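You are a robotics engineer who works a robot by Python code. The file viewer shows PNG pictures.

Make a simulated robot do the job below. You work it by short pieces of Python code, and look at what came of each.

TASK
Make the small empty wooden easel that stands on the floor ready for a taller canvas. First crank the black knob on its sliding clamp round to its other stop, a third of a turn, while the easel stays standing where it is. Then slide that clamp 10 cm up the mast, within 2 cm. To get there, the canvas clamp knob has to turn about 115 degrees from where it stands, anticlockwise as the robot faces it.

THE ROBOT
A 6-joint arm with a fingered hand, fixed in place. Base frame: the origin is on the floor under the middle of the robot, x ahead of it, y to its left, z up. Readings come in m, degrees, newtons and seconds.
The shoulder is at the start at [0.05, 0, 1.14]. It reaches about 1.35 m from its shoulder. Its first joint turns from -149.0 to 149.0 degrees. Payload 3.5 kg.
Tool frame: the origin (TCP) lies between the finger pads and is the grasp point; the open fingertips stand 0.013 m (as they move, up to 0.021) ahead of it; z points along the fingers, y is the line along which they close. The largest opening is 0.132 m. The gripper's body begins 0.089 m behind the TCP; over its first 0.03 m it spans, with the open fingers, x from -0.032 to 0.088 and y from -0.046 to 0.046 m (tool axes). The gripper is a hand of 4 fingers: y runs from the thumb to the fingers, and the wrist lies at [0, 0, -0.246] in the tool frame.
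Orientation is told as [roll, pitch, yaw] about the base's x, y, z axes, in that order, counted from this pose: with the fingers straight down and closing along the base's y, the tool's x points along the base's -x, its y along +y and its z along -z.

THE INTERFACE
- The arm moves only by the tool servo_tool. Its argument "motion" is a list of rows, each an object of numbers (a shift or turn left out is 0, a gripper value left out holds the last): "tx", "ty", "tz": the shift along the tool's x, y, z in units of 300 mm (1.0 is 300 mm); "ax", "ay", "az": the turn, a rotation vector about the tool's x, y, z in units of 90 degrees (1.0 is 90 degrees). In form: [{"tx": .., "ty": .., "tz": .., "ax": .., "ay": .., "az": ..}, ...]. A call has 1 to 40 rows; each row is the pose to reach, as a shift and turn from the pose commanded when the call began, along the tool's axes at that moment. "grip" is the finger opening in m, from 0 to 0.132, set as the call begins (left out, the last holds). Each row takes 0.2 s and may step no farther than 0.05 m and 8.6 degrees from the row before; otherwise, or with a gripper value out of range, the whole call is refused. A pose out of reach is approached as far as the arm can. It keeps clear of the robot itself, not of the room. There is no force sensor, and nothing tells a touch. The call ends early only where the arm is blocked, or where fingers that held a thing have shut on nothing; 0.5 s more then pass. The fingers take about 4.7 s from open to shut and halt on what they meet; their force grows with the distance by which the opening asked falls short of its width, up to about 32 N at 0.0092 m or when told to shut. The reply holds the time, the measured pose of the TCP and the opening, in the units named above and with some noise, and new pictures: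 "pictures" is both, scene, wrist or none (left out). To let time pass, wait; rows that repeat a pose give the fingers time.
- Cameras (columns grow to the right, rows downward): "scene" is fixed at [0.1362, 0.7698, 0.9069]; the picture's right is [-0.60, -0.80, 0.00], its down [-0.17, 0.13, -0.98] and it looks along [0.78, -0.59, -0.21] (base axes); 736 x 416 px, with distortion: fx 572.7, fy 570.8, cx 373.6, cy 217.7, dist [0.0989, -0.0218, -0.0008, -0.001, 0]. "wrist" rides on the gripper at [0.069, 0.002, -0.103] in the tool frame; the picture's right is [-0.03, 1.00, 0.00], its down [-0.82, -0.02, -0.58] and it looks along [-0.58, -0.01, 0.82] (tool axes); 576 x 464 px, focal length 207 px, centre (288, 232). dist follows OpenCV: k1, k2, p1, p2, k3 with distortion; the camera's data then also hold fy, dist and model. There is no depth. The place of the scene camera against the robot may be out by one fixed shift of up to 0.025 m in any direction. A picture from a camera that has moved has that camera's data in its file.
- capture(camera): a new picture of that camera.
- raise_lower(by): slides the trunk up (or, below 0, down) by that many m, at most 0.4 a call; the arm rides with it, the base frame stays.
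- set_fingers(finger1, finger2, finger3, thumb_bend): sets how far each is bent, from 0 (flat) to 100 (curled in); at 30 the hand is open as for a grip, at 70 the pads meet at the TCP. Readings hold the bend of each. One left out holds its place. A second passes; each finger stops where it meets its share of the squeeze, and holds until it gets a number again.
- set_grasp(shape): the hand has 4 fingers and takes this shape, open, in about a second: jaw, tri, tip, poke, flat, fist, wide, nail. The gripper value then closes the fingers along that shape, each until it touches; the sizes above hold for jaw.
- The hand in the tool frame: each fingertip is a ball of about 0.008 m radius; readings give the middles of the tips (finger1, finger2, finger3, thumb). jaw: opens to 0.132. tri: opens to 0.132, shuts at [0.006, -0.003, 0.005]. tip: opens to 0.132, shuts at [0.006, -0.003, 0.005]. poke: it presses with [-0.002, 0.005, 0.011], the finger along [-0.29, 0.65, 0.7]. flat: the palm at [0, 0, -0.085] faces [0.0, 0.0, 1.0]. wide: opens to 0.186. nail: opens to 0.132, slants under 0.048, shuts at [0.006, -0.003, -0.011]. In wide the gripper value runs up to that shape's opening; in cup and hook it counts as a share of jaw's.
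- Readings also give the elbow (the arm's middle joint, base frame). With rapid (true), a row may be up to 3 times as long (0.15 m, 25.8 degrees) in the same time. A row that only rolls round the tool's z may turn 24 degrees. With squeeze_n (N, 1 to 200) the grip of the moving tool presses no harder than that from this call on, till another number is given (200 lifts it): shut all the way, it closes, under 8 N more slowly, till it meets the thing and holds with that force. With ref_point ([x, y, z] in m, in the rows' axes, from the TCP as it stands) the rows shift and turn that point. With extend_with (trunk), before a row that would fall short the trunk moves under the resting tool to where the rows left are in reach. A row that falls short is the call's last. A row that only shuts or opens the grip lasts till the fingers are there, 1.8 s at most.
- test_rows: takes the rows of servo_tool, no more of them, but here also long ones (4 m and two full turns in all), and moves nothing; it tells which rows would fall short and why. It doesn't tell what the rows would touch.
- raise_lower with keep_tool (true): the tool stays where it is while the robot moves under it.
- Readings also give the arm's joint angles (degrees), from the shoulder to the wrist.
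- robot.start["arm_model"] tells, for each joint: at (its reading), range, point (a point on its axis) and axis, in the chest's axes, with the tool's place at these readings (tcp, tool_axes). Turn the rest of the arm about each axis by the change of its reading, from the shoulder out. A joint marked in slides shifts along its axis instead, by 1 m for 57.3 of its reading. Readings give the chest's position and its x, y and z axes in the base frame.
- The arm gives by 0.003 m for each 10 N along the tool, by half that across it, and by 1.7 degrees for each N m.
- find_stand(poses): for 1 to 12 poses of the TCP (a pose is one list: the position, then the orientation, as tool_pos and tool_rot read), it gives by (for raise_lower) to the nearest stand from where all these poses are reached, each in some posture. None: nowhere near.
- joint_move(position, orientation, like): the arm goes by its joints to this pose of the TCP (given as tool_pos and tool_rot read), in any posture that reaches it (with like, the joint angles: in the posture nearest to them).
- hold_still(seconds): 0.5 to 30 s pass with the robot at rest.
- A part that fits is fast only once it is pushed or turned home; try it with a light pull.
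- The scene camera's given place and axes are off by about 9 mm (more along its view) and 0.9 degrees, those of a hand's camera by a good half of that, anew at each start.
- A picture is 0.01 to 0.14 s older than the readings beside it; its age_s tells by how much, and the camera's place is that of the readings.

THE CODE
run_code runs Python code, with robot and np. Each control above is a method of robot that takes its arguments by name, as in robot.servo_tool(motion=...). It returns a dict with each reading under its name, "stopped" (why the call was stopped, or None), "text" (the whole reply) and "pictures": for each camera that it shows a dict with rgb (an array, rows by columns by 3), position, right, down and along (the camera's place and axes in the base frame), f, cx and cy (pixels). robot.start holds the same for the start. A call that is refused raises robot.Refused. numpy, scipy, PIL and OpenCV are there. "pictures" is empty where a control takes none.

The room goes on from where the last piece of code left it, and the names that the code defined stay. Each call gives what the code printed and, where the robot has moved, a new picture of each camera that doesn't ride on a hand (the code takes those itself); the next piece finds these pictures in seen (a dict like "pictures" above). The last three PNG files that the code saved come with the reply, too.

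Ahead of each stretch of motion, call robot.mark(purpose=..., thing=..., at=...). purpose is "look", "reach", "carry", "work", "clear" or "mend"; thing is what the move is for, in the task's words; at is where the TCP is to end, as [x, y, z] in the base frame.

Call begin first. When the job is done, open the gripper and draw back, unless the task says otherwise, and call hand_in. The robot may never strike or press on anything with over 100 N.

Request:
begin()

```text
The code runs in /workdir/runs/start0.
t: 0.0
tool_pos: [0.6924, 0.1382, 0.8939]
tool_rot: [0.0, 0.1, 0.0]
gripper_width: 0.1319
shape: jaw
bend: [30.0, 30.0, 30.0, 30.0]
fingertips: [[0.0181, 0.0738, 0.0055], [-0.0182, 0.0743, 0.0055], [-0.0178, -0.0743, 0.0048], [0.018, -0.0737, 0.0045]]
joint angles: [-12.1, 0.0, 5.2, 5.0, 0.0, -90.0, -77.9]
elbow: [0.5954, 0.1177, 1.1395]
trunk travel left (down, up): [-0.805, 0.165]
chest position: [-0.0003, 0.0004, 1.1405]
chest axes: [[1.0, 0.0, 0.0], [0.0, 1.0, 0.0], [0.0, 0.0, 1.0]]
at 0 s; pictures: scene
```

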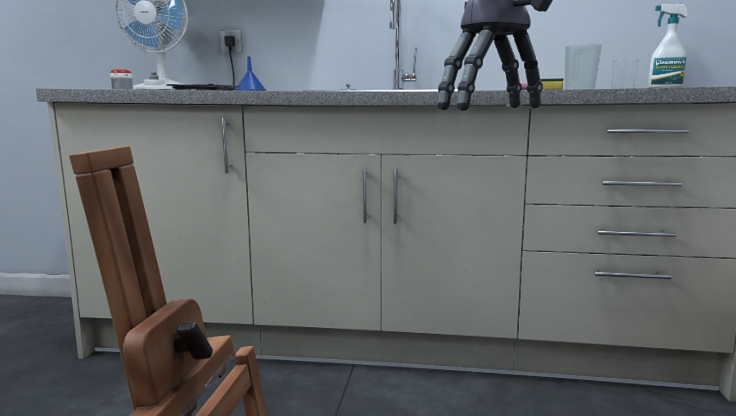

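```python
from PIL import Image
import json
s=robot.start
print({k:v for k,v in s.items() if k!='pictures'})
a=robot.capture(camera='scene'); b=robot.capture(camera='wrist')
S0=a['pictures']['scene'];W0=b['pictures']['wrist']
for p in (S0,W0): print({k:v for k,v in p.items() if k!='rgb'})
Image.fromarray(W0['rgb']).resize((1152,928),Image.LANCZOS).save('w0.png')
Image.fromarray(S0['rgb'][130:416,40:320]).resize((1120,1144),Image.LANCZOS).save('s0.png')
```

```text
{'stopped': None, 'text': 't: 0.0\ntool_pos: [0.6924, 0.1382, 0.8939]\ntool_rot: [0.0, 0.1, 0.0]\ngripper_width: 0.1319\nshape: jaw\nbend: [30.0, 30.0, 30.0, 30.0]\nfingertips: [[0.0181, 0.0738, 0.0055], [-0.0182, 0.0743, 0.0055], [-0.0178, -0.0743, 0.0048], [0.018, -0.0737, 0.0045]]\njoint angles: [-12.1, 0.0, 5.2, 5.0, 0.0, -90.0, -77.9]\nelbow: [0.5954, 0.1177, 1.1395]\ntrunk travel left (down, up): [-0.805, 0.165]\nchest position: [-0.0003, 0.0004, 1.1405]\nchest axes: [[1.0, 0.0, 0.0], [0.0, 1.0, 0.0], [0.0, 0.0, 1.0]]', 't': 0.0, 'tool_pos': [0.6924, 0.1382, 0.8939], 'tool_rot': [0.0, 0.1, 0.0], 'gripper_width': 0.1319, 'shape': 'jaw', 'bend': [30.0, 30.0, 30.0, 30.0], 'fingertips': [[0.0181, 0.0738, 0.0055], [-0.0182, 0.0743, 0.0055], [-0.0178, -0.0743, 0.0048], [0.018, -0.0737, 0.0045]], 'joint angles': [-12.1, 0.0, 5.2, 5.0, 0.0, -90.0, -77.9], 'elbow': [0.5954, 0.1177, 1.1395], 'trunk travel left (down, up)': [-0.805, 0.165], 'chest position': [-0.0003, 0.0004, 1.1405], 'chest axes': [[1.0, 0.0, 0.0], [0.0, 1.0, 0.0], [0.0, 0.0, 1.0]], 'arm_model': {'at': [-12.1, 0.0, 5.15, 5.04, 0.0, -90.0, -77.9], 'range': [[-147.0, 147.0], [0.0, 0.0], [0.0, 18.0], [0.0, 18.0], [-164.0, 164.0], [-115.0, 115.0], [-172.0, 172.0]], 'point': [[0.05, 0.0, -0.11], [0.05, 0.0, 0.0], [0.4899, 0.0943, 0.0], [0.5955, 0.117,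 0.0], [0.5955, 0.117, 0.0], [0.6932, 0.1379, 0.0], [0.6932, 0.1379, -0.065]], 'axis': [[0.0, 0.0, -1.0], [0.0, 0.0, 0.0], [0.9778, 0.2097, 0.0], [0.9778, 0.2097, 0.0], [0.9778, 0.2097, 0.0], [0.2097, -0.9778, 0.0001], [0.0, -0.0001, -1.0]], 'slides': [False, False, True, True, False, False, False], 'tcp': [0.6932, 0.1379, -0.2463], 'tool_axes': [[-1.0, -0.0001, 0.0], [0.0, 1.0, -0.0001], [0.0, -0.0001, -1.0]]}}
{'position': array([0.1362, 0.7698, 0.9069]), 'right': array([-0.6024, -0.7982,  0.    ]), 'down': array([-0.1714,  0.1293, -0.9767]), 'along': array([ 0.7796, -0.5884, -0.2147]), 'f': 572.7, 'cx': 373.6, 'cy': 217.7, 'fy': 570.8, 'dist': array([ 0.0989, -0.0218, -0.0008, -0.001 ,  0.    ]), 'model': 'radial', 'age_s': 0.047}
{'position': array([0.623 , 0.1398, 0.9956]), 'right': array([2.550e-02, 9.997e-01, 8.000e-04]), 'down': array([ 0.8154, -0.0213,  0.5786]), 'along': array([ 0.5784, -0.0141, -0.8156]), 'f': 207.3, 'cx': 288.0, 'cy': 232.0, 'age_s': 0.052}
at 0 s; pictures: w0.png, s0.png
```

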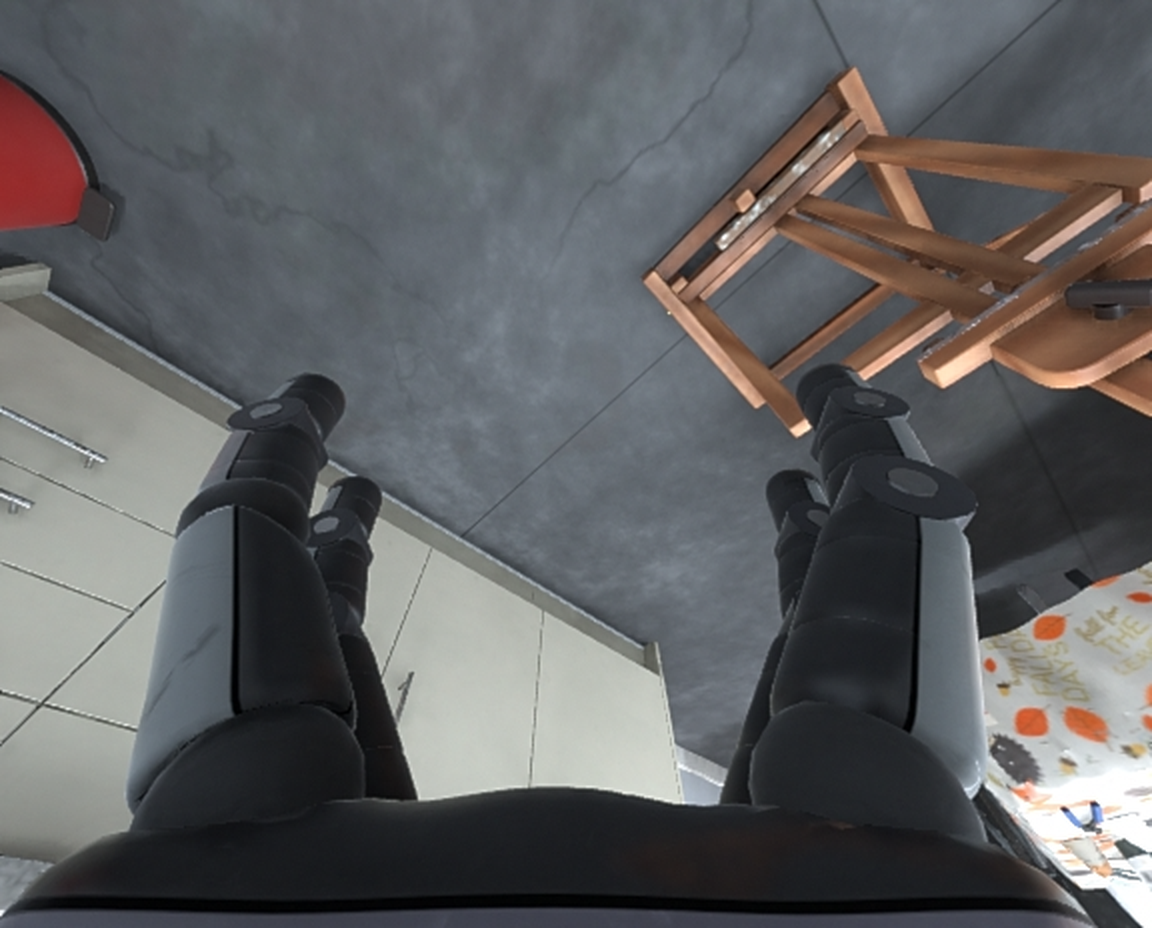

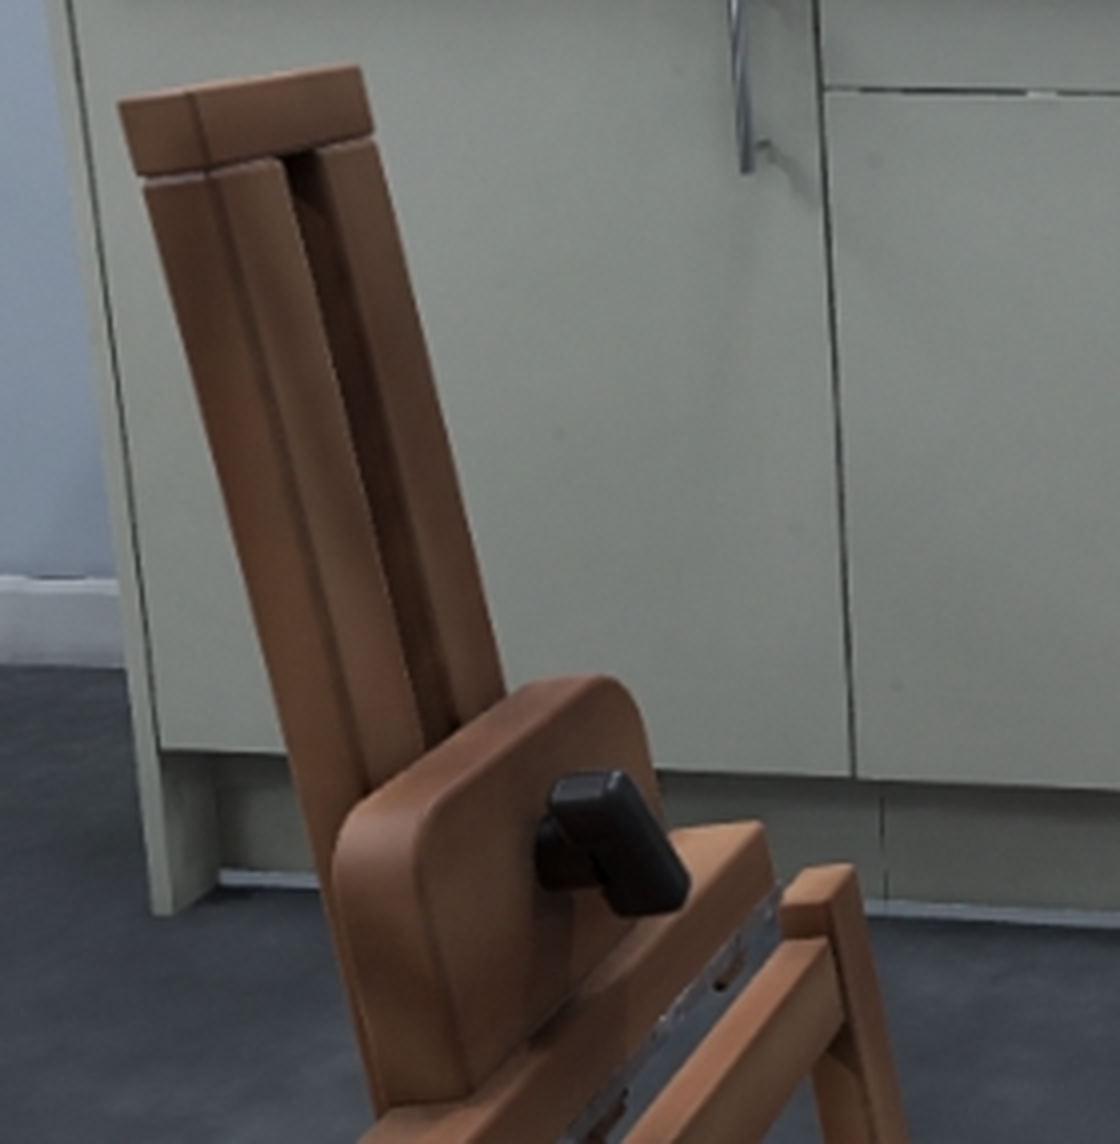

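```python
import cv2
from scipy.spatial.transform import Rotation as Rot
def avg(cam,n=8):
    ps=[robot.capture(camera=cam)['pictures'][cam] for _ in range(n)]
    p=dict(ps[0]); p['rgb']=np.mean([q['rgb'].astype(float) for q in ps],0).round().astype(np.uint8)
    for k in ('position','right','down','along'): p[k]=np.mean([q[k] for q in ps],0)
    return p
def ray(p,uv):
    K=np.array([[p['f'],0,p['cx']],[0,p.get('fy',p['f']),p['cy']],[0,0,1]])
    x=cv2.undistortPoints(np.array([[uv]],float),K,np.array(p.get('dist',np.zeros(5)),float))[0,0]
    d=x[0]*np.array(p['right'])+x[1]*np.array(p['down'])+np.array(p['along'])
    return np.array(p['position']),d/np.linalg.norm(d)
def proj(p,X):
    X=np.atleast_2d(X)-p['position']
    c=np.stack([X@p['right'],X@p['down'],X@p['along']],1)
    K=np.array([[p['f'],0,p['cx']],[0,p.get('fy',p['f']),p['cy']],[0,0,1]])
    return cv2.projectPoints(c,np.zeros(3),np.zeros(3),K,np.array(p.get('dist',np.zeros(5)),float))[0][:,0]
def tri(*obs):
    A=np.zeros((3,3));b=np.zeros(3);rs=[ray(p,uv) for p,uv in obs]
    for o,d in rs:
        M=np.eye(3)-np.outer(d,d);A+=M;b+=M@o
    X=np.linalg.solve(A,b)
    return X,[round(float(np.linalg.norm(np.cross(X-o,d))),4) for o,d in rs]
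def onz(p,uv,z):
    o,d=ray(p,uv);return o+d*(z-o[2])/d[2]
def zoom(p,box,k,name,gamma=1.0,pts=None,lines=None,step=10):
    x0,y0,x1,y1=box
    im=p['rgb'][y0:y1,x0:x1]
    im=(255*(im/255.)**gamma).astype(np.uint8)
    im=cv2.resize(im,None,fx=k,fy=k,interpolation=cv2.INTER_CUBIC)
    T=lambda u,v:(int(round((u-x0+.5)*k-.5)),int(round((v-y0+.5)*k-.5)))
    for u in range((x0//step+1)*step,x1,step):
        a=T(u,y0)[0];cv2.line(im,(a,0),(a,8),(255,255,0),1);cv2.putText(im,str(u),(a-12,20),0,.38,(255,255,0),1)
    for v in range((y0//step+1)*step,y1,step):
        a=T(x0,v)[1];cv2.line(im,(0,a),(8,a),(255,255,0),1);cv2.putText(im,str(v),(10,a+4),0,.38,(255,255,0),1)
    if pts is not None:
        for u,v in pts: cv2.circle(im,T(u,v),3,(0,255,0),-1)
    if lines is not None:
        for A,B in lines:
            q=proj(p,np.array([A,B]));cv2.line(im,T(*q[0]),T(*q[1]),(0,255,0),1,cv2.LINE_AA)
    Image.fromarray(im).save(name)
S0=avg('scene');W0=avg('wrist')
zoom(S0,(110,285,280,416),7,'s0.png',0.65)
zoom(W0,(446,70,576,220),7,'w0.png',0.75)
zoom(W0,(310,20,490,230),5,'w1.png',0.85)
```

```text
at 0 s; pictures: s0.png, w0.png, w1.png
```

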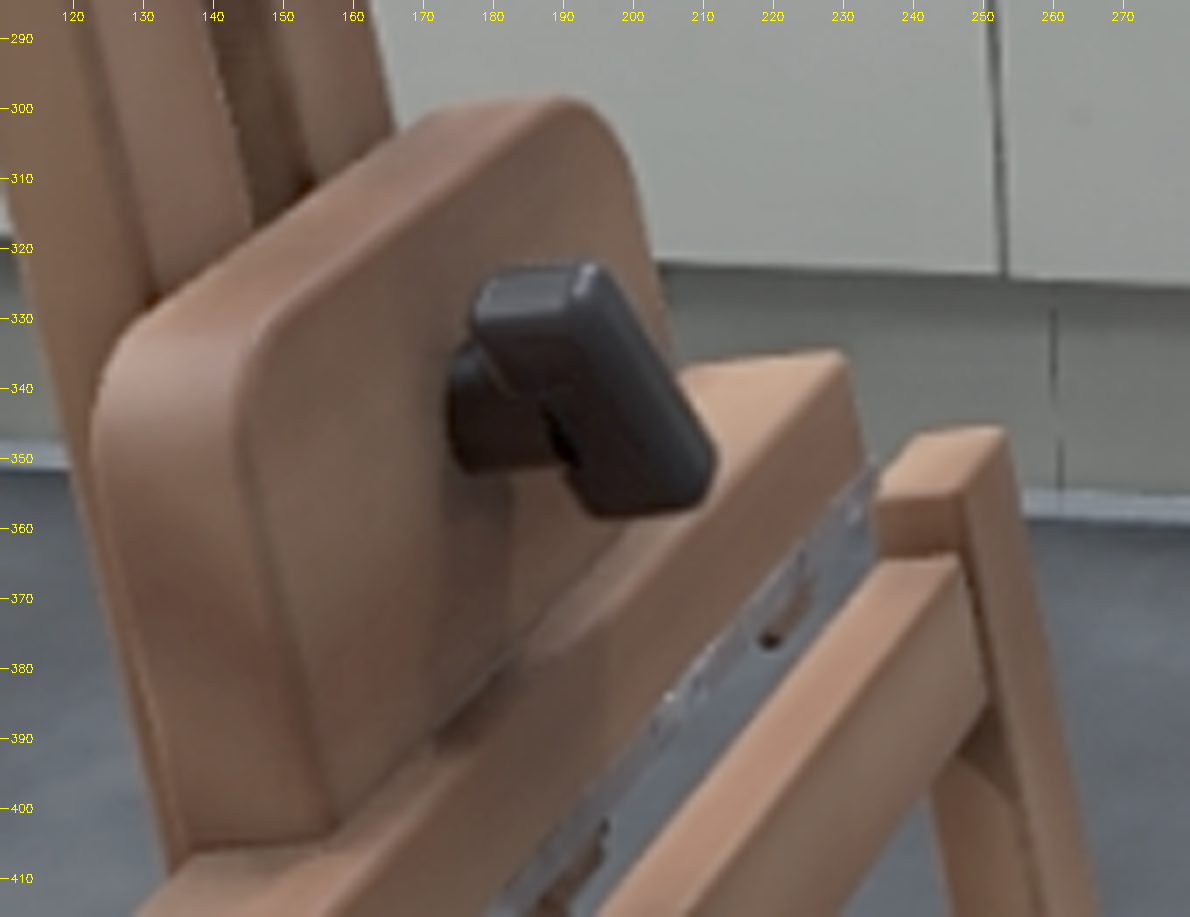

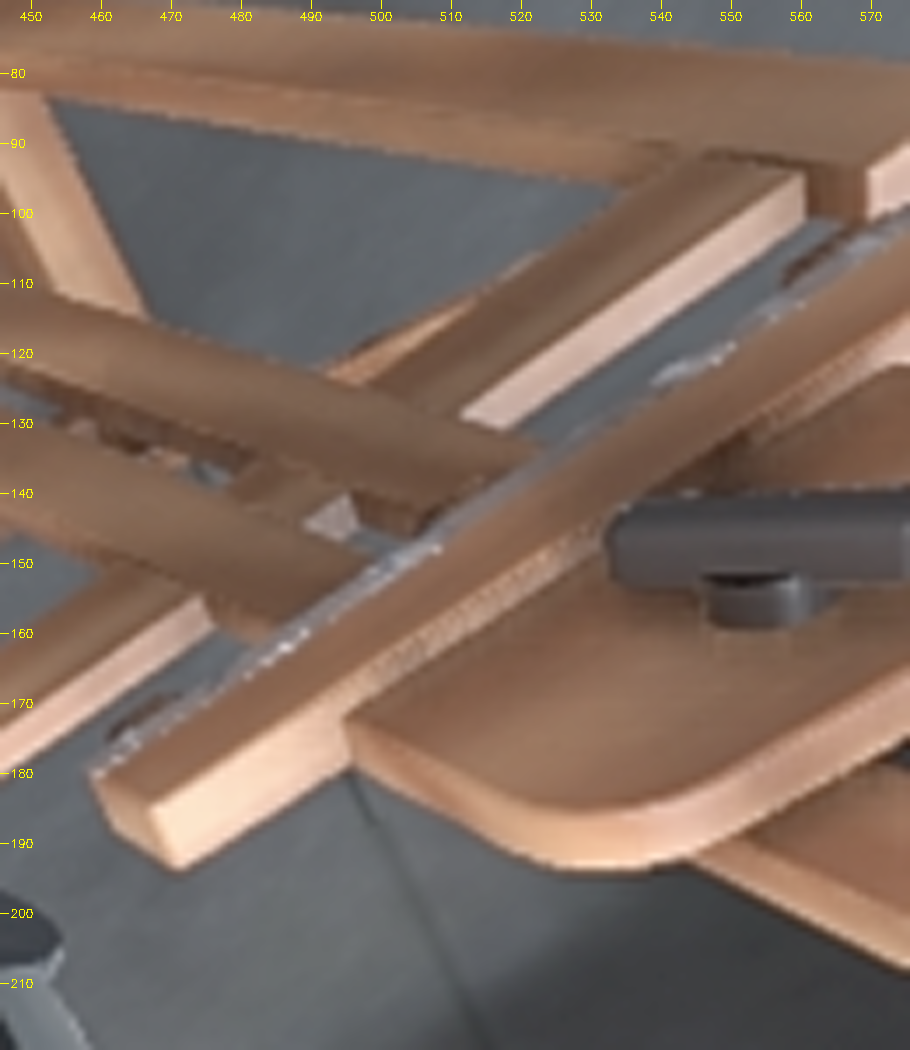

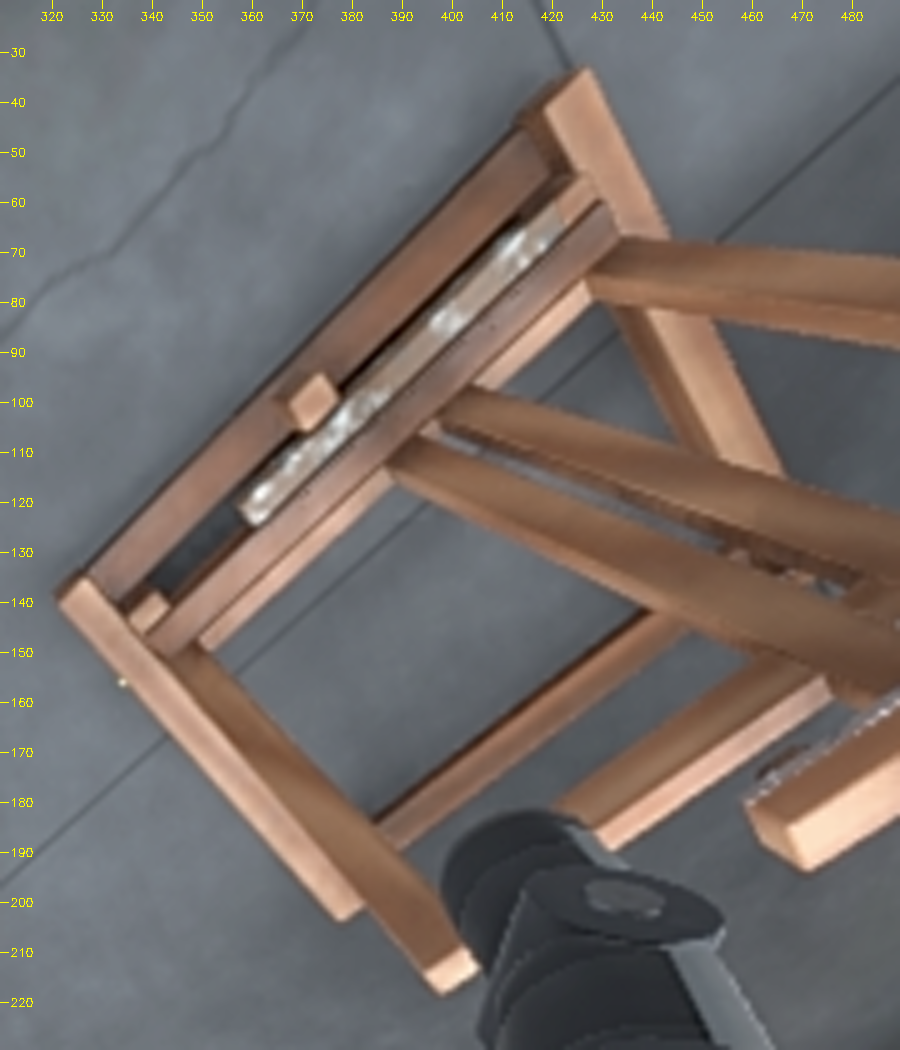

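```python
np.set_printoptions(precision=4,suppress=True)
print('bar R top front',tri((S0,(229.5,335)),(W0,(467.5,185.5))))
print('bar R bot front',tri((S0,(233.5,351)),(W0,(458.5,180))))
print('knob low',tri((S0,(210.5,353)),(W0,(534,143))))
print('stem',tri((S0,(177,343)),(W0,(554,155))))
for uv in [(427,33),(418,42),(321.5,140),(326,135),(378,203)]:
    print(uv,onz(W0,uv,0.03),onz(W0,uv,0.05))
# horizontal edges
for z,p,a,b in [(0.57,W0,(467.5,185.5),(575,114)),(0.57,S0,(229.5,335),(156,415)),(0.5,W0,(560,94),(512,128.5)),(0.5,S0,(246.5,364.5),(208,415)),(0.85,S0,(87,153.5),(129.5,147))]:
    A=onz(p,a,z);B=onz(p,b,z);d=B-A;print(A,B,np.degrees(np.arctan2(d[1],d[0])))
zoom(S0,(50,135,200,330),6,'s1.png',0.65)
```

```text
bar R top front (array([0.7989, 0.4999, 0.5997]), [0.0011, 0.0011])
bar R bot front (array([0.7964, 0.4962, 0.5771]), [0.0016, 0.0016])
knob low (array([0.7148, 0.556 , 0.623 ]), [0.0017, 0.0017])
stem (array([0.7313, 0.5859, 0.6375]), [0.0015, 0.0015])
(427, 33) [0.4911 0.6166 0.03  ] [0.4938 0.6067 0.05  ]
(418, 42) [0.5132 0.5936 0.03  ] [0.5155 0.5842 0.05  ]
(321.5, 140) [0.8217 0.2811 0.03  ] [0.8176 0.2782 0.05  ]
(326, 135) [0.8022 0.299  0.03  ] [0.7984 0.2957 0.05  ]
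(378, 203) [1.1352 0.5955 0.03  ] [1.1246 0.586  0.05  ]
[0.8111 0.5256 0.57  ] [0.6786 0.654  0.57  ] 135.88239792521918
[0.8652 0.4737 0.57  ] [0.7208 0.616  0.57  ] 135.4314851430219
[0.6515 0.6817 0.5   ] [0.7123 0.6233 0.5   ] -43.83546173408889
[0.8987 0.4357 0.5   ] [0.8008 0.5329 0.5   ] 135.21706448663906
[0.7135 0.6573 0.85  ] [0.7591 0.6098 0.85  ] -46.23199669077634
at 0 s; pictures: s1.png
```

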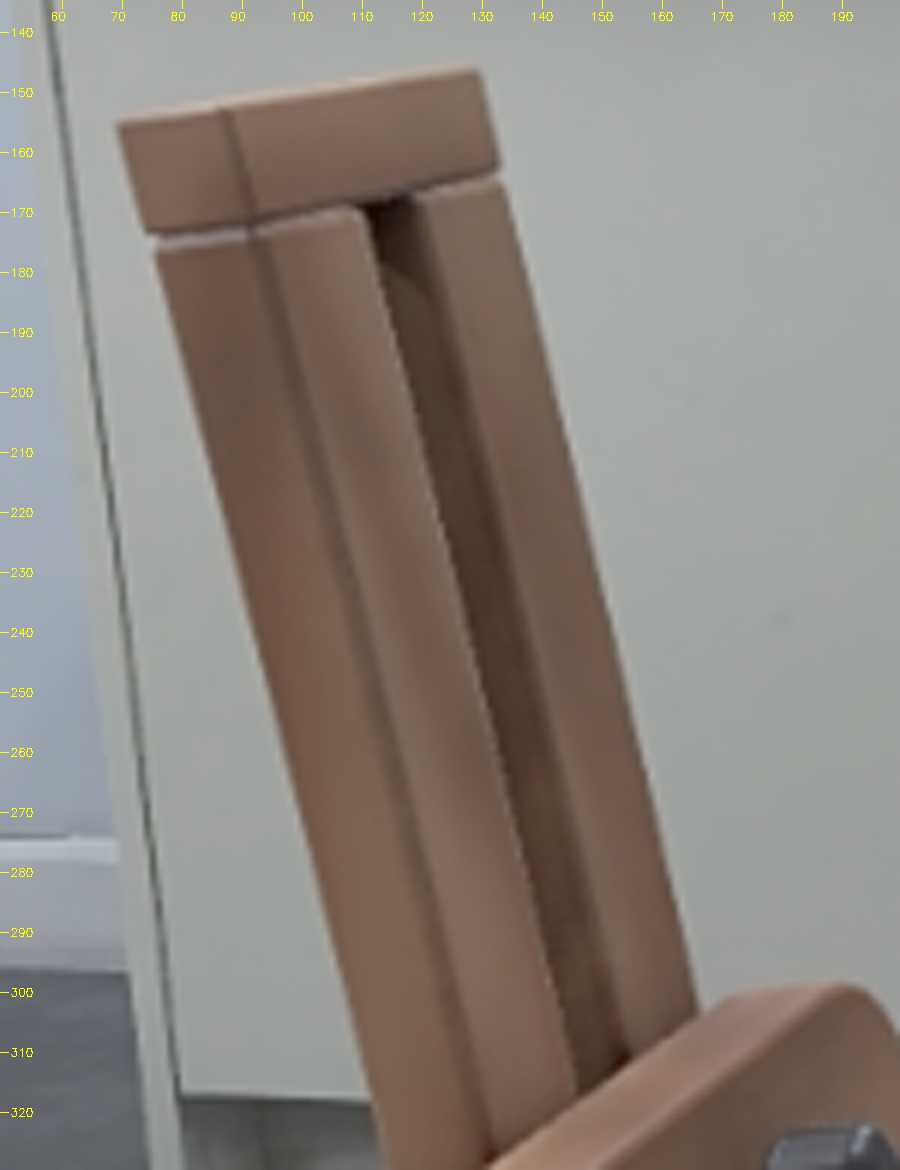

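```python
az=np.radians(45.6); Rr=np.array([np.sin(az),-np.cos(az),0]); H=np.array([np.cos(az),np.sin(az),0])
for p,a,b in [(S0,(133.2,165),(165.7,303)),(S0,(75.5,177),(111.5,327)),(S0,(92,174),(131,326)),(W0,(433,67),(575,78.5)),(W0,(428,79.5),(533,96)),(W0,(404,96.5),(521,133)),(W0,(387,114),(463,150))]:
    n=np.cross(ray(p,a)[1],ray(p,b)[1]);u=np.cross(n,Rr);u/=np.linalg.norm(u)*np.sign(u[2]);print(u,np.degrees(np.arctan2(u@H,u[2])))
```

```text
[0.1036 0.1058 0.989 ] 8.517738838549139
[0.0922 0.0942 0.9913] 7.574519405843274
[0.1083 0.1106 0.9879] 8.904180682705022
[0.0973 0.0994 0.9903] 7.996457800009789
[0.097  0.0991 0.9903] 7.972398111996976
[0.1029 0.1051 0.9891] 8.460645987092933
[0.0938 0.0957 0.991 ] 7.701359503669464
at 0 s; pictures: none, as the robot has not moved
```

```python
lean=np.radians(8.1);U=np.sin(lean)*H+np.cos(lean)*np.array([0,0,1.]);N=np.cos(lean)*H-np.sin(lean)*np.array([0,0,1.])
E=np.stack([Rr,U,-N],1) # right, up, out
O=np.array([0.7989,0.4999,0.5997])
def onpl(p,uv,off,O_=None):
    O_=O if O_ is None else O_
    o,d=ray(p,uv);X=o+d*((O_-N*off-o)@N)/(d@N);return (X-O_)@E
for off in (-0.02,-0.015,-0.01):
    print('off',off)
    print(' plate BL scene',onpl(S0,(157,404),off),'plate BR wrist',onpl(W0,(495,172),off),'plate right edge scene',onpl(S0,(203,322),off),'top scene',onpl(S0,(168,315),off),'top wrist',onpl(W0,(560,174),off))
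for off in (0.0,0.01,0.015,0.02,0.025):
    print('off',off)
    print(' scene top',onpl(S0,(193,326),off),'bot',onpl(S0,(210.5,353),off),' wrist low',onpl(W0,(534,143),off),'hi',onpl(W0,(575,142),off))
zoom(S0,(165,310,225,370),16,'s0.png',0.5,step=5)
zoom(W0,(521,125,576,170),16,'w0.png',0.6,step=5)
```

```text
off -0.02
 plate BL scene [-0.1502 -0.0061 -0.02  ] plate BR wrist [-0.0516 -0.0076 -0.02  ] plate right edge scene [-0.0234  0.0303 -0.02  ] top scene [-0.0963  0.0691 -0.02  ] top wrist [-0.0914  0.0661 -0.02  ]
off -0.015
 plate BL scene [-0.1579 -0.002  -0.015 ] plate BR wrist [-0.0496 -0.0038 -0.015 ] plate right edge scene [-0.0331  0.0339 -0.015 ] top scene [-0.1048  0.0721 -0.015 ] top wrist [-0.089   0.0692 -0.015 ]
off -0.01
 plate BL scene [-0.1656  0.0021 -0.01  ] plate BR wrist [-0.0477  0.     -0.01  ] plate right edge scene [-0.0427  0.0374 -0.01  ] top scene [-0.1134  0.0751 -0.01  ] top wrist [-0.0866  0.0722 -0.01  ]
off 0.0
 scene top [-0.0859  0.0498  0.    ] bot [-0.0591  0.0043  0.    ]  wrist low [-0.112   0.0012  0.    ] hi [-0.1318  0.0434  0.    ]
off 0.01
 scene top [-0.1044  0.0567  0.01  ] bot [-0.0785  0.0127  0.01  ]  wrist low [-0.1065  0.009   0.01  ] hi [-0.1259  0.0503  0.01  ]
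off 0.015
 scene top [-0.1137  0.0602  0.015 ] bot [-0.0882  0.0169  0.015 ]  wrist low [-0.1037  0.0129  0.015 ] hi [-0.1229  0.0537  0.015 ]
off 0.02
 scene top [-0.123   0.0637  0.02  ] bot [-0.0979  0.0211  0.02  ]  wrist low [-0.101   0.0168  0.02  ] hi [-0.1199  0.0571  0.02  ]
off 0.025
 scene top [-0.1322  0.0672  0.025 ] bot [-0.1076  0.0253  0.025 ]  wrist low [-0.0982  0.0207  0.025 ] hi [-0.1169  0.0605  0.025 ]
at 0 s; pictures: s0.png, w0.png
```

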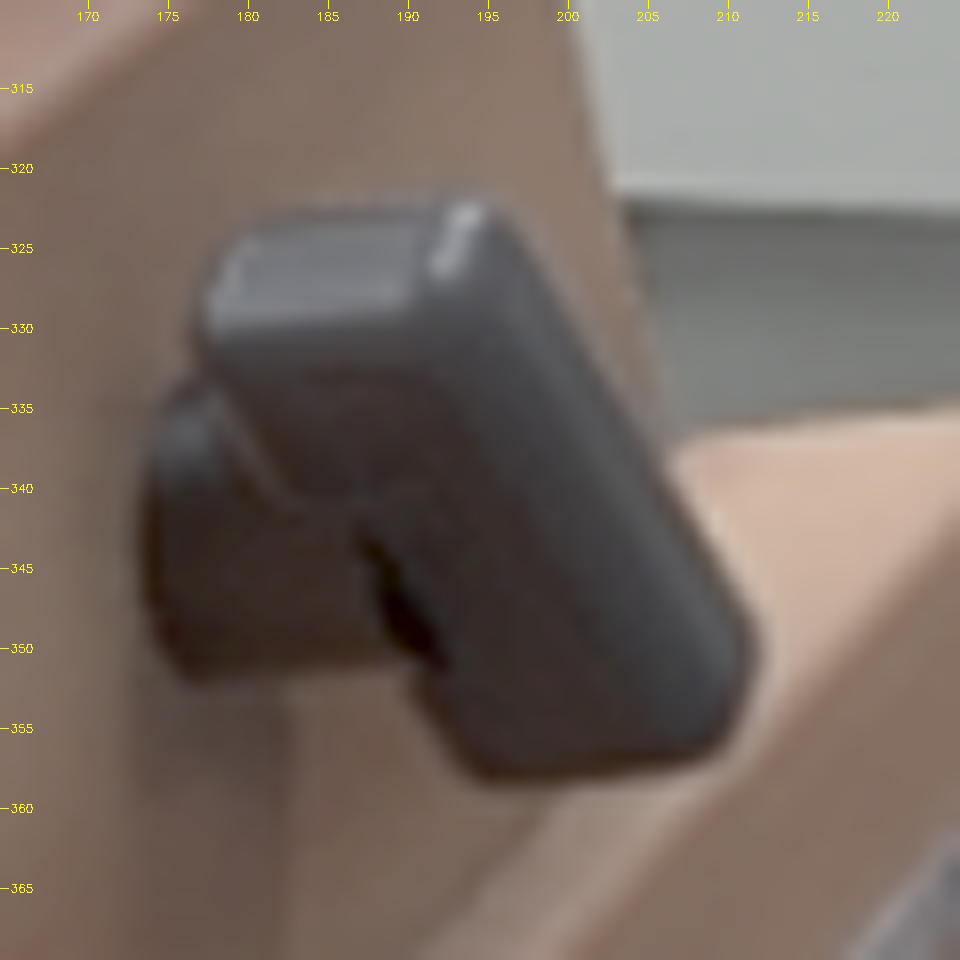

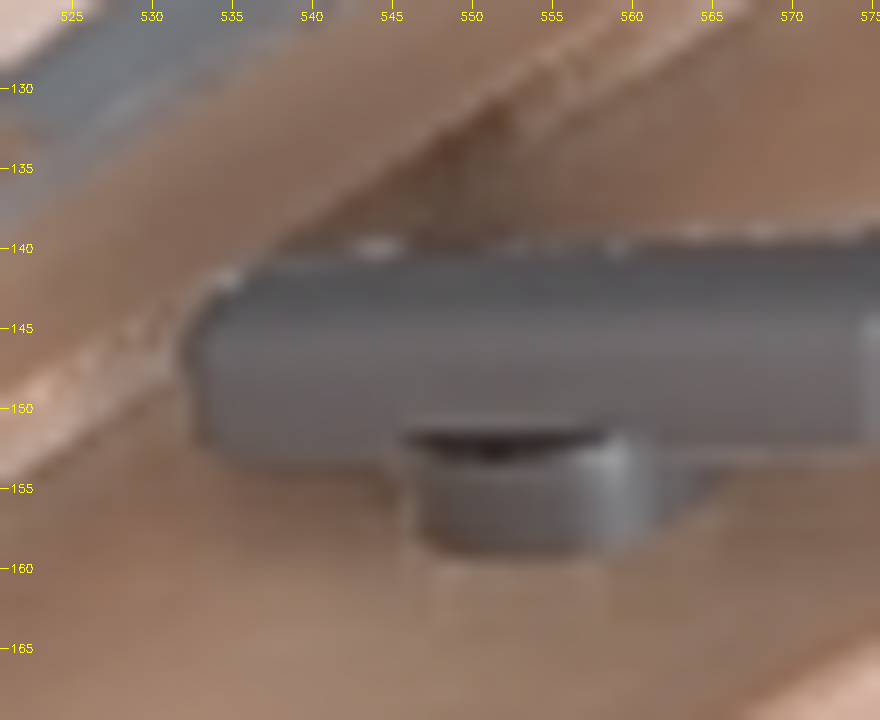

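```python
R0=np.diag([-1.,1,-1])
def rpy2R(r): return Rot.from_euler('xyz',r,degrees=True).as_matrix()@R0
def R2rpy(R): return Rot.from_matrix(R@R0.T).as_euler('xyz',degrees=True)
def Rtool(ang):
    a=np.radians(ang);x=-np.sin(a)*Rr+np.cos(a)*U
    return np.stack([x,np.cross(N,x),N],1)
def row(p0,Ra,p,Rb):
    t=Ra.T@(p-p0)/0.3;r=Rot.from_matrix(Ra.T@Rb).as_rotvec(degrees=True)/90
    return dict(zip(('tx','ty','tz','ax','ay','az'),map(float,np.r_[t,r])))
Kf=O+E@np.array([-0.110,0.038,0.02]);print('knob front',Kf)
pc=np.array([0.6932,0.1379,0.8937]);Rc=rpy2R([0,0,0])
pre=Kf-N*0.08;g=Kf+N*0.006
print(R2rpy(Rtool(28)))
print(robot.test_rows(motion=[row(pc,Rc,pre,Rtool(28)),row(pc,Rc,g,Rtool(28)),row(pc,Rc,g,Rtool(85)),row(pc,Rc,g,Rtool(143)),row(pc,Rc,g+0.1*U,Rtool(143))])['text'])
print(robot.find_stand(poses=[list(map(float,np.r_[p,R2rpy(Rtool(a))])) for p,a in [(pre,28),(g,28),(g,143),(g+0.1*U,143)]])['text'])
for dz in (0.03,0.06,0.1,0.2,0.4):
    print(dz,robot.test_rows(motion=[{'tz':dz/0.3}])['text'])
```

```text
knob front [0.7102 0.5665 0.6401]
[ 73.1352  60.9432 -59.242 ]
would fall short: row 1, 2, 3, 4, 5 (row 1: the arm can't take that pose from this posture; short by 0.444 m and 126.0 degrees; no clear posture reaches the last pose from here; with extend_with the robot looks for a place from which the rows are in reach)
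fingertips at the last pose, as now bent (base frame): [[0.681, 0.636, 0.768], [0.699, 0.624, 0.796], [0.775, 0.532, 0.708], [0.756, 0.545, 0.68]]
by: None
0.03 would fall short: row 1 (row 1: the arm can't take that pose from this posture; short by 0.03 m and 0.0 degrees; no clear posture reaches the last pose from here; with extend_with the robot looks for a place from which the rows are in reach)
fingertips at the last pose, as now bent (base frame): [[0.675, 0.212, 0.859], [0.711, 0.212, 0.859], [0.711, 0.064, 0.859], [0.675, 0.064, 0.859]]
0.06 would fall short: row 1 (row 1: the arm can't take that pose from this posture; short by 0.06 m and 0.0 degrees; no clear posture reaches the last pose from here; with extend_with the robot looks for a place from which the rows are in reach)
fingertips at the last pose, as now bent (base frame): [[0.675, 0.212, 0.829], [0.711, 0.212, 0.829], [0.711, 0.064, 0.829], [0.675, 0.064, 0.829]]
0.1 would fall short: row 1 (row 1: the arm can't take that pose from this posture; short by 0.099 m and 0.0 degrees; the last pose is in reach with the trunk moved by -0.1 m; with extend_with the robot looks for a place from which the rows are in reach)
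fingertips at the last pose, as now bent (base frame): [[0.675, 0.212, 0.789], [0.711, 0.212, 0.789], [0.711, 0.064, 0.789], [0.675, 0.064, 0.789]]
0.2 would fall short: row 1 (row 1: the arm can't take that pose from this posture; short by 0.199 m and 0.0 degrees; the last pose is in reach with the trunk moved by -0.2 m; with extend_with the robot looks for a place from which the rows are in reach)
fingertips at the last pose, as now bent (base frame): [[0.675, 0.212, 0.689], [0.711, 0.212, 0.689], [0.711, 0.064, 0.689], [0.675, 0.064, 0.689]]
0.4 would fall short: row 1 (row 1: the arm can't take that pose from this posture; short by 0.399 m and 0.0 degrees; the last pose is in reach with the trunk moved by -0.4 m; with extend_with the robot looks for a place from which the rows are in reach)
fingertips at the last pose, as now bent (base frame): [[0.675, 0.212, 0.489], [0.711, 0.212, 0.489], [0.711, 0.064, 0.489], [0.675, 0.064, 0.489]]
at 0 s; pictures: scene
```

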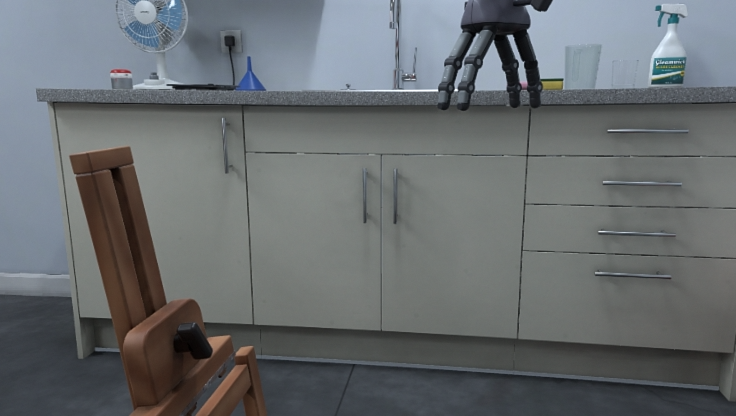

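```python
AM=robot.start['arm_model']
def fk(q,cz):
    p=np.array(AM['tcp'],float);R=np.array(AM['tool_axes'],float).T
    for i in range(6,-1,-1):
        d=q[i]-AM['at'][i];a=np.array(AM['axis'][i],float)
        if not a.any(): continue
        a/=np.linalg.norm(a)
        if AM['slides'][i]: p=p+a*d/57.3
        else:
            M=Rot.from_rotvec(a*np.radians(d)).as_matrix();c=np.array(AM['point'][i]);p=c+M@(p-c);R=M@R
    return p+[0,0,cz],Rot.from_matrix(R).as_matrix()
from scipy.optimize import least_squares
def ik(p,R,q0):
    def Q(x): return [x[0],0,x[1],x[1],x[2],x[3],x[4]]
    def f(x):
        a,b=fk(Q(x),x[5]);return np.r_[a-p,0.3*Rot.from_matrix(b.T@R).as_rotvec()]
    r=least_squares(f,[q0[0],q0[2],q0[4],q0[5],q0[6],0.7]);return np.array(Q(r.x)),r.x[5],r.cost
pre=g-H*0.10
for p,a in [(pre,28),(g,28),(g,143),(g+0.1*U,143)]: print(ik(p,Rtool(a),[-39,0,2,2,40,-10,50-a]))
qp,czp,_=ik(pre,Rtool(28),[-39,0,2,2,40,-10,22])
q0=np.array(AM['at'])
def ease(n,a=0.2):
    t=(np.arange(n)+.5)/n;v=np.minimum(1,np.minimum(t,1-t)/a);return np.cumsum(v)/v.sum()
pc,Rc=fk(q0,1.14)
P=[fk(q0+(qp-q0)*s,1.14) for s in ease(27,0.15)]
prev=(pc,Rc);mx=[0,0]
for p,R in P:
    mx=np.maximum(mx,[np.linalg.norm(p-prev[0]),np.degrees(Rot.from_matrix(prev[1].T@R).magnitude())]);prev=(p,R)
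print(mx,[p for p,R in P[::4]],P[-1][0])
rows=[row(pc,Rc,p,R) for p,R in P]
print(robot.test_rows(motion=rows)['text'])
for dz in (0.003,0.006,0.01,0.02,-0.01,-0.02):
    print(dz,robot.test_rows(motion=[{'tz':dz/0.3}])['text'][:130])
```

```text
(array([-37.4945,   0.    ,   1.5513,   1.5513,  44.7217, -11.4356,
        16.7079]), np.float64(0.674019998725467), np.float64(1.4238337790558366e-20))
(array([-38.7698,   0.    ,   4.3921,   4.3921,  39.8701, -10.5766,
        21.6503]), np.float64(0.6740170823700861), np.float64(2.548388017902973e-24))
(array([-38.7671,   0.    ,   4.3922,   4.3922,  39.8813, -10.5784,
       -93.3612]), np.float64(0.6740147144764583), np.float64(2.7337073873360094e-24))
(array([-38.9154,   0.    ,   4.7931,   4.7931,  39.2664, -10.4839,
       -92.7357]), np.float64(0.773016695896116), np.float64(5.204614655501783e-28))
[0.0231 6.449 ] [array([0.6938, 0.1407, 0.8937]), array([0.7043, 0.2055, 0.8988]), array([0.7093, 0.2939, 0.9211]), array([0.7036, 0.3724, 0.9582]), array([0.6889, 0.435 , 1.0054]), array([0.6681, 0.4778, 1.0567]), array([0.6474, 0.4978, 1.0996])] [0.6444 0.4993 1.1053]
every row is in reach
fingertips at the last pose, as now bent (base frame): [[0.694, 0.468, 1.155], [0.702, 0.453, 1.124], [0.602, 0.538, 1.055], [0.593, 0.553, 1.086]]
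0.003 every row is in reach
fingertips at the last pose, as now bent (base frame): [[0.675, 0.212, 0.886], [0.711, 0.212, 0.886], [0.711
0.006 would fall short: row 1 (row 1: the arm can't take that pose from this posture; short by 0.006 m and 0.0 degrees; no clear posture
0.01 would fall short: row 1 (row 1: the arm can't take that pose from this posture; short by 0.01 m and 0.0 degrees; no clear posture 
0.02 would fall short: row 1 (row 1: the arm can't take that pose from this posture; short by 0.02 m and 0.0 degrees; no clear posture 
-0.01 would fall short: row 1 (row 1: the arm can't take that pose from this posture; short by 0.01 m and 0.0 degrees; no clear posture 
-0.02 would fall short: row 1 (row 1: the arm can't take that pose from this posture; short by 0.02 m and 0.0 degrees; no clear posture
at 0 s; pictures: scene
```

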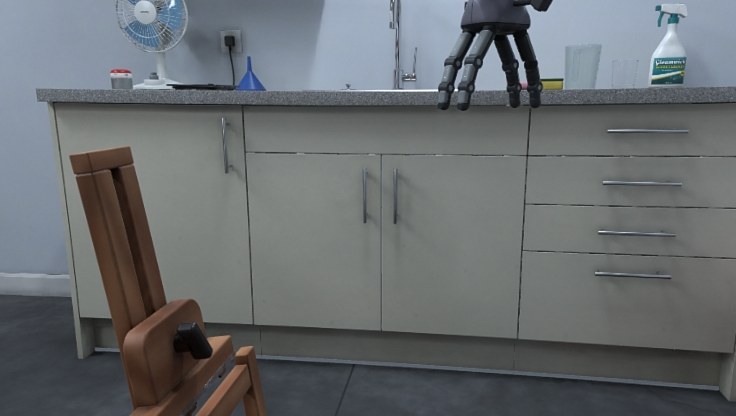

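```python
robot.mark(purpose='reach',thing='black knob on the sliding clamp',at=list(map(float,g)))
r=robot.servo_tool(motion=rows,grip=0.036);print(r['text'])
pc,Rc=P[-1]
W1=avg('wrist');zoom(W1,(0,0,576,464),2,'w1.png',0.8,step=50)
```

```text
t: 5.7
tool_pos: [0.646, 0.4998, 1.1047]
tool_rot: [73.1, 60.6, -59.4]
gripper_width: 0.0357
shape: jaw
bend: [59.0, 59.0, 59.0, 59.0]
fingertips: [[0.0172, 0.0267, 0.0047], [-0.0182, 0.0266, 0.0055], [-0.018, -0.0265, 0.0052], [0.0177, -0.0262, 0.0053]]
joint angles: [-37.5, 0.0, 1.6, 1.5, 44.1, -11.5, 17.1]
elbow: [0.3951, 0.2651, 1.1416]
joints allow a turn about the tool's z of: [150.0, -190.0]
trunk travel left (down, up): [-0.805, 0.165]
chest position: [-0.0003, 0.0004, 1.1401]
chest axes: [[1.0, 0.0, 0.0], [0.0, 1.0, 0.0], [0.0, 0.0, 1.0]]
at 6 s; pictures: scene, w1.png
```

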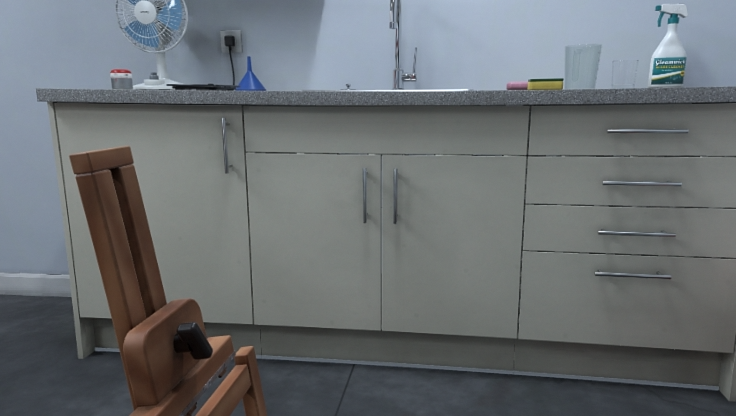

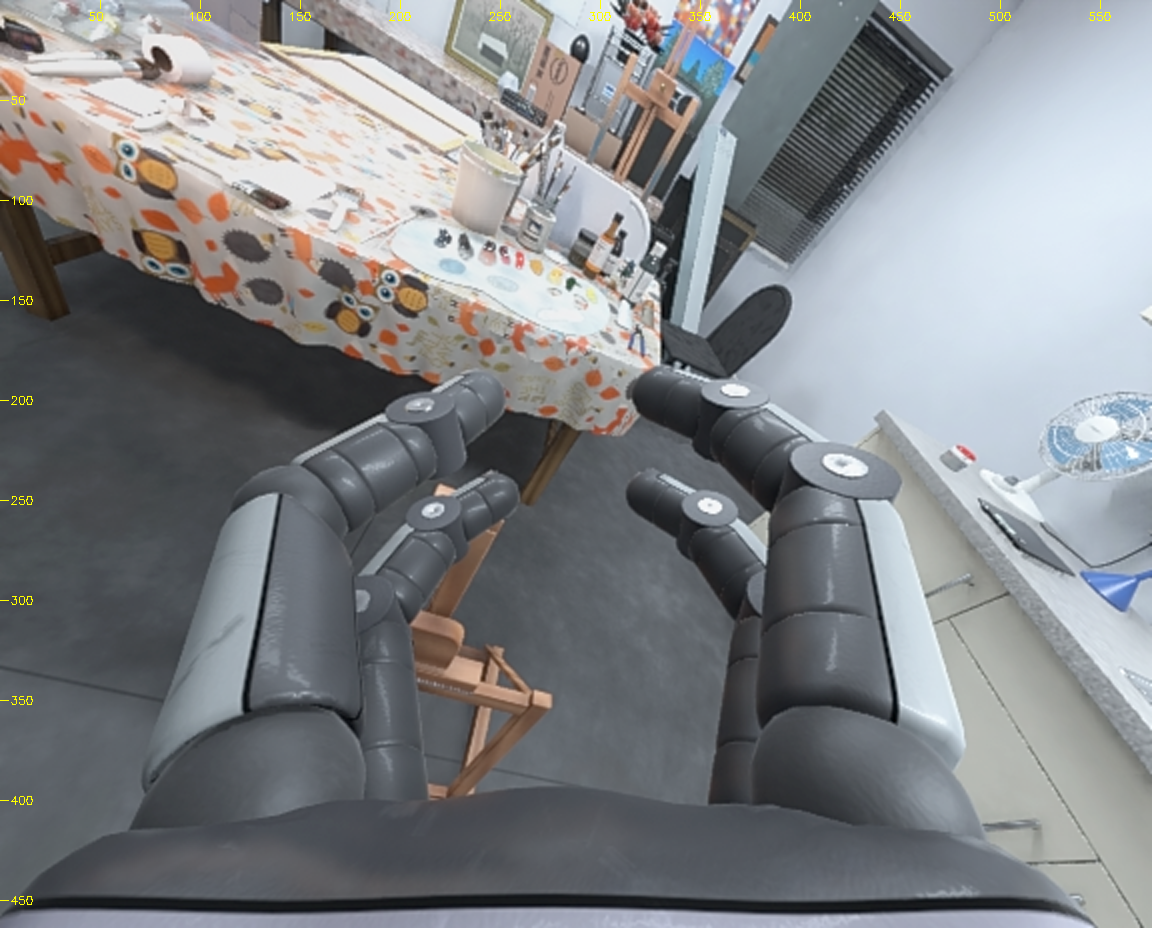

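```python
r=robot.raise_lower(by=-0.39);print(r['text'])
W2=avg('wrist');S2=avg('scene');zoom(W2,(0,0,576,464),2,'w2.png',0.8,step=50,pts=proj(W2,[Kf,O]))
```

```text
t: 10.4
tool_pos: [0.6442, 0.5009, 0.7144]
tool_rot: [73.0, 61.0, -59.3]
gripper_width: 0.0357
shape: jaw
bend: [59.0, 59.0, 59.0, 59.0]
fingertips: [[0.0172, 0.0267, 0.0047], [-0.0182, 0.0266, 0.0055], [-0.018, -0.0265, 0.0052], [0.0177, -0.0262, 0.0053]]
joint angles: [-37.5, 0.0, 1.6, 1.5, 44.8, -11.5, 16.8]
elbow: [0.3926, 0.2651, 0.7508]
trunk travel left (down, up): [-0.415, 0.555]
chest position: [-0.0002, 0.0007, 0.7502]
chest axes: [[1.0, 0.0, 0.0], [0.0, 1.0, 0.0], [0.0, 0.0, 1.0]]
at 10 s; pictures: scene, w2.png
```

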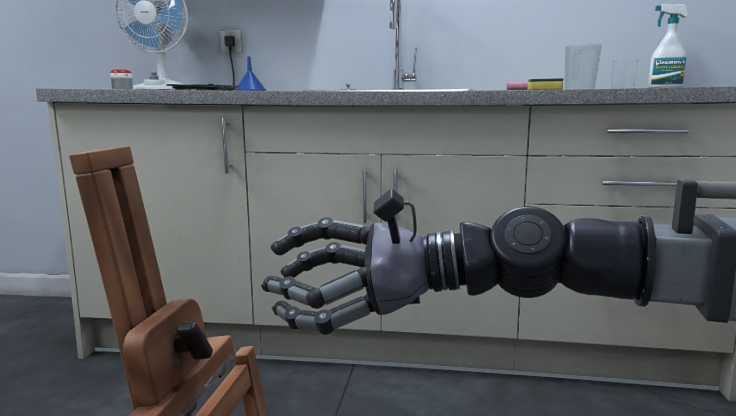

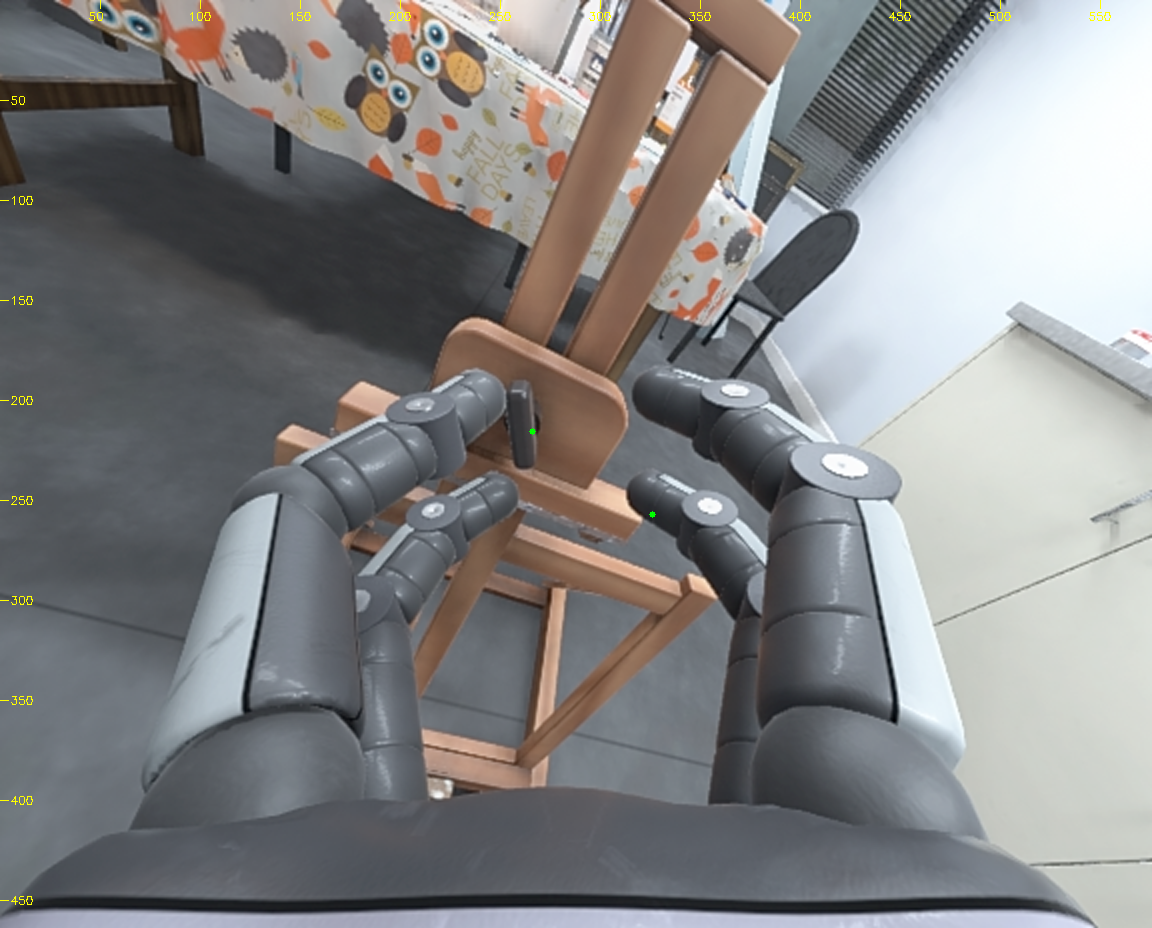

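```python
def state(n=10):
    rs=[robot.capture(camera='wrist') for _ in range(n)]
    if 'tool_pos' not in rs[0]: print(rs[0].keys());return None
    return np.mean([q['tool_pos'] for q in rs],0),Rot.from_matrix([rpy2R(q['tool_rot']) for q in rs]).mean().as_matrix(),np.mean([q['fingertips'] for q in rs],0)
st2=state();print(st2)
p2,R2,f2=st2 if st2 else (np.array(r['tool_pos']),rpy2R(r['tool_rot']),np.array(r['fingertips']))
tips2=p2+f2@R2.T
zoom(W2,(215,150,345,280),8,'w2.png',0.8,pts=proj(W2,tips2))
zoom(S2,(250,210,350,340),8,'s2.png',0.6,pts=proj(S2,tips2))
f0=np.array([[.018,.074,.005],[-.018,.074,.005],[-.018,-.074,.005],[.018,-.074,.005]]);p0=np.array([0.6932,0.1379,0.8937])
tips0=p0+f0@R0.T
zoom(S0,(425,50,555,120),8,'s0.png',0.6,pts=proj(S0,tips0))
for W,p,R in((W0,p0,R0),(W2,p2,R2)): print(R.T@(W['position']-p),R.T@W['right'],R.T@W['down'],R.T@W['along'])
```

```text
dict_keys(['stopped', 'text', 'taken', 'pictures'])
None
[ 0.0702  0.0019 -0.1019] [-0.0255  0.9997 -0.0008] [-0.8154 -0.0213 -0.5786] [-0.5784 -0.0141  0.8156]
[ 0.0685  0.0025 -0.105 ] [-0.0291  0.9996 -0.0007] [-0.8157 -0.0241 -0.5779] [-0.5776 -0.0162  0.8161]
at 10 s; pictures: w2.png, s2.png, s0.png
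```

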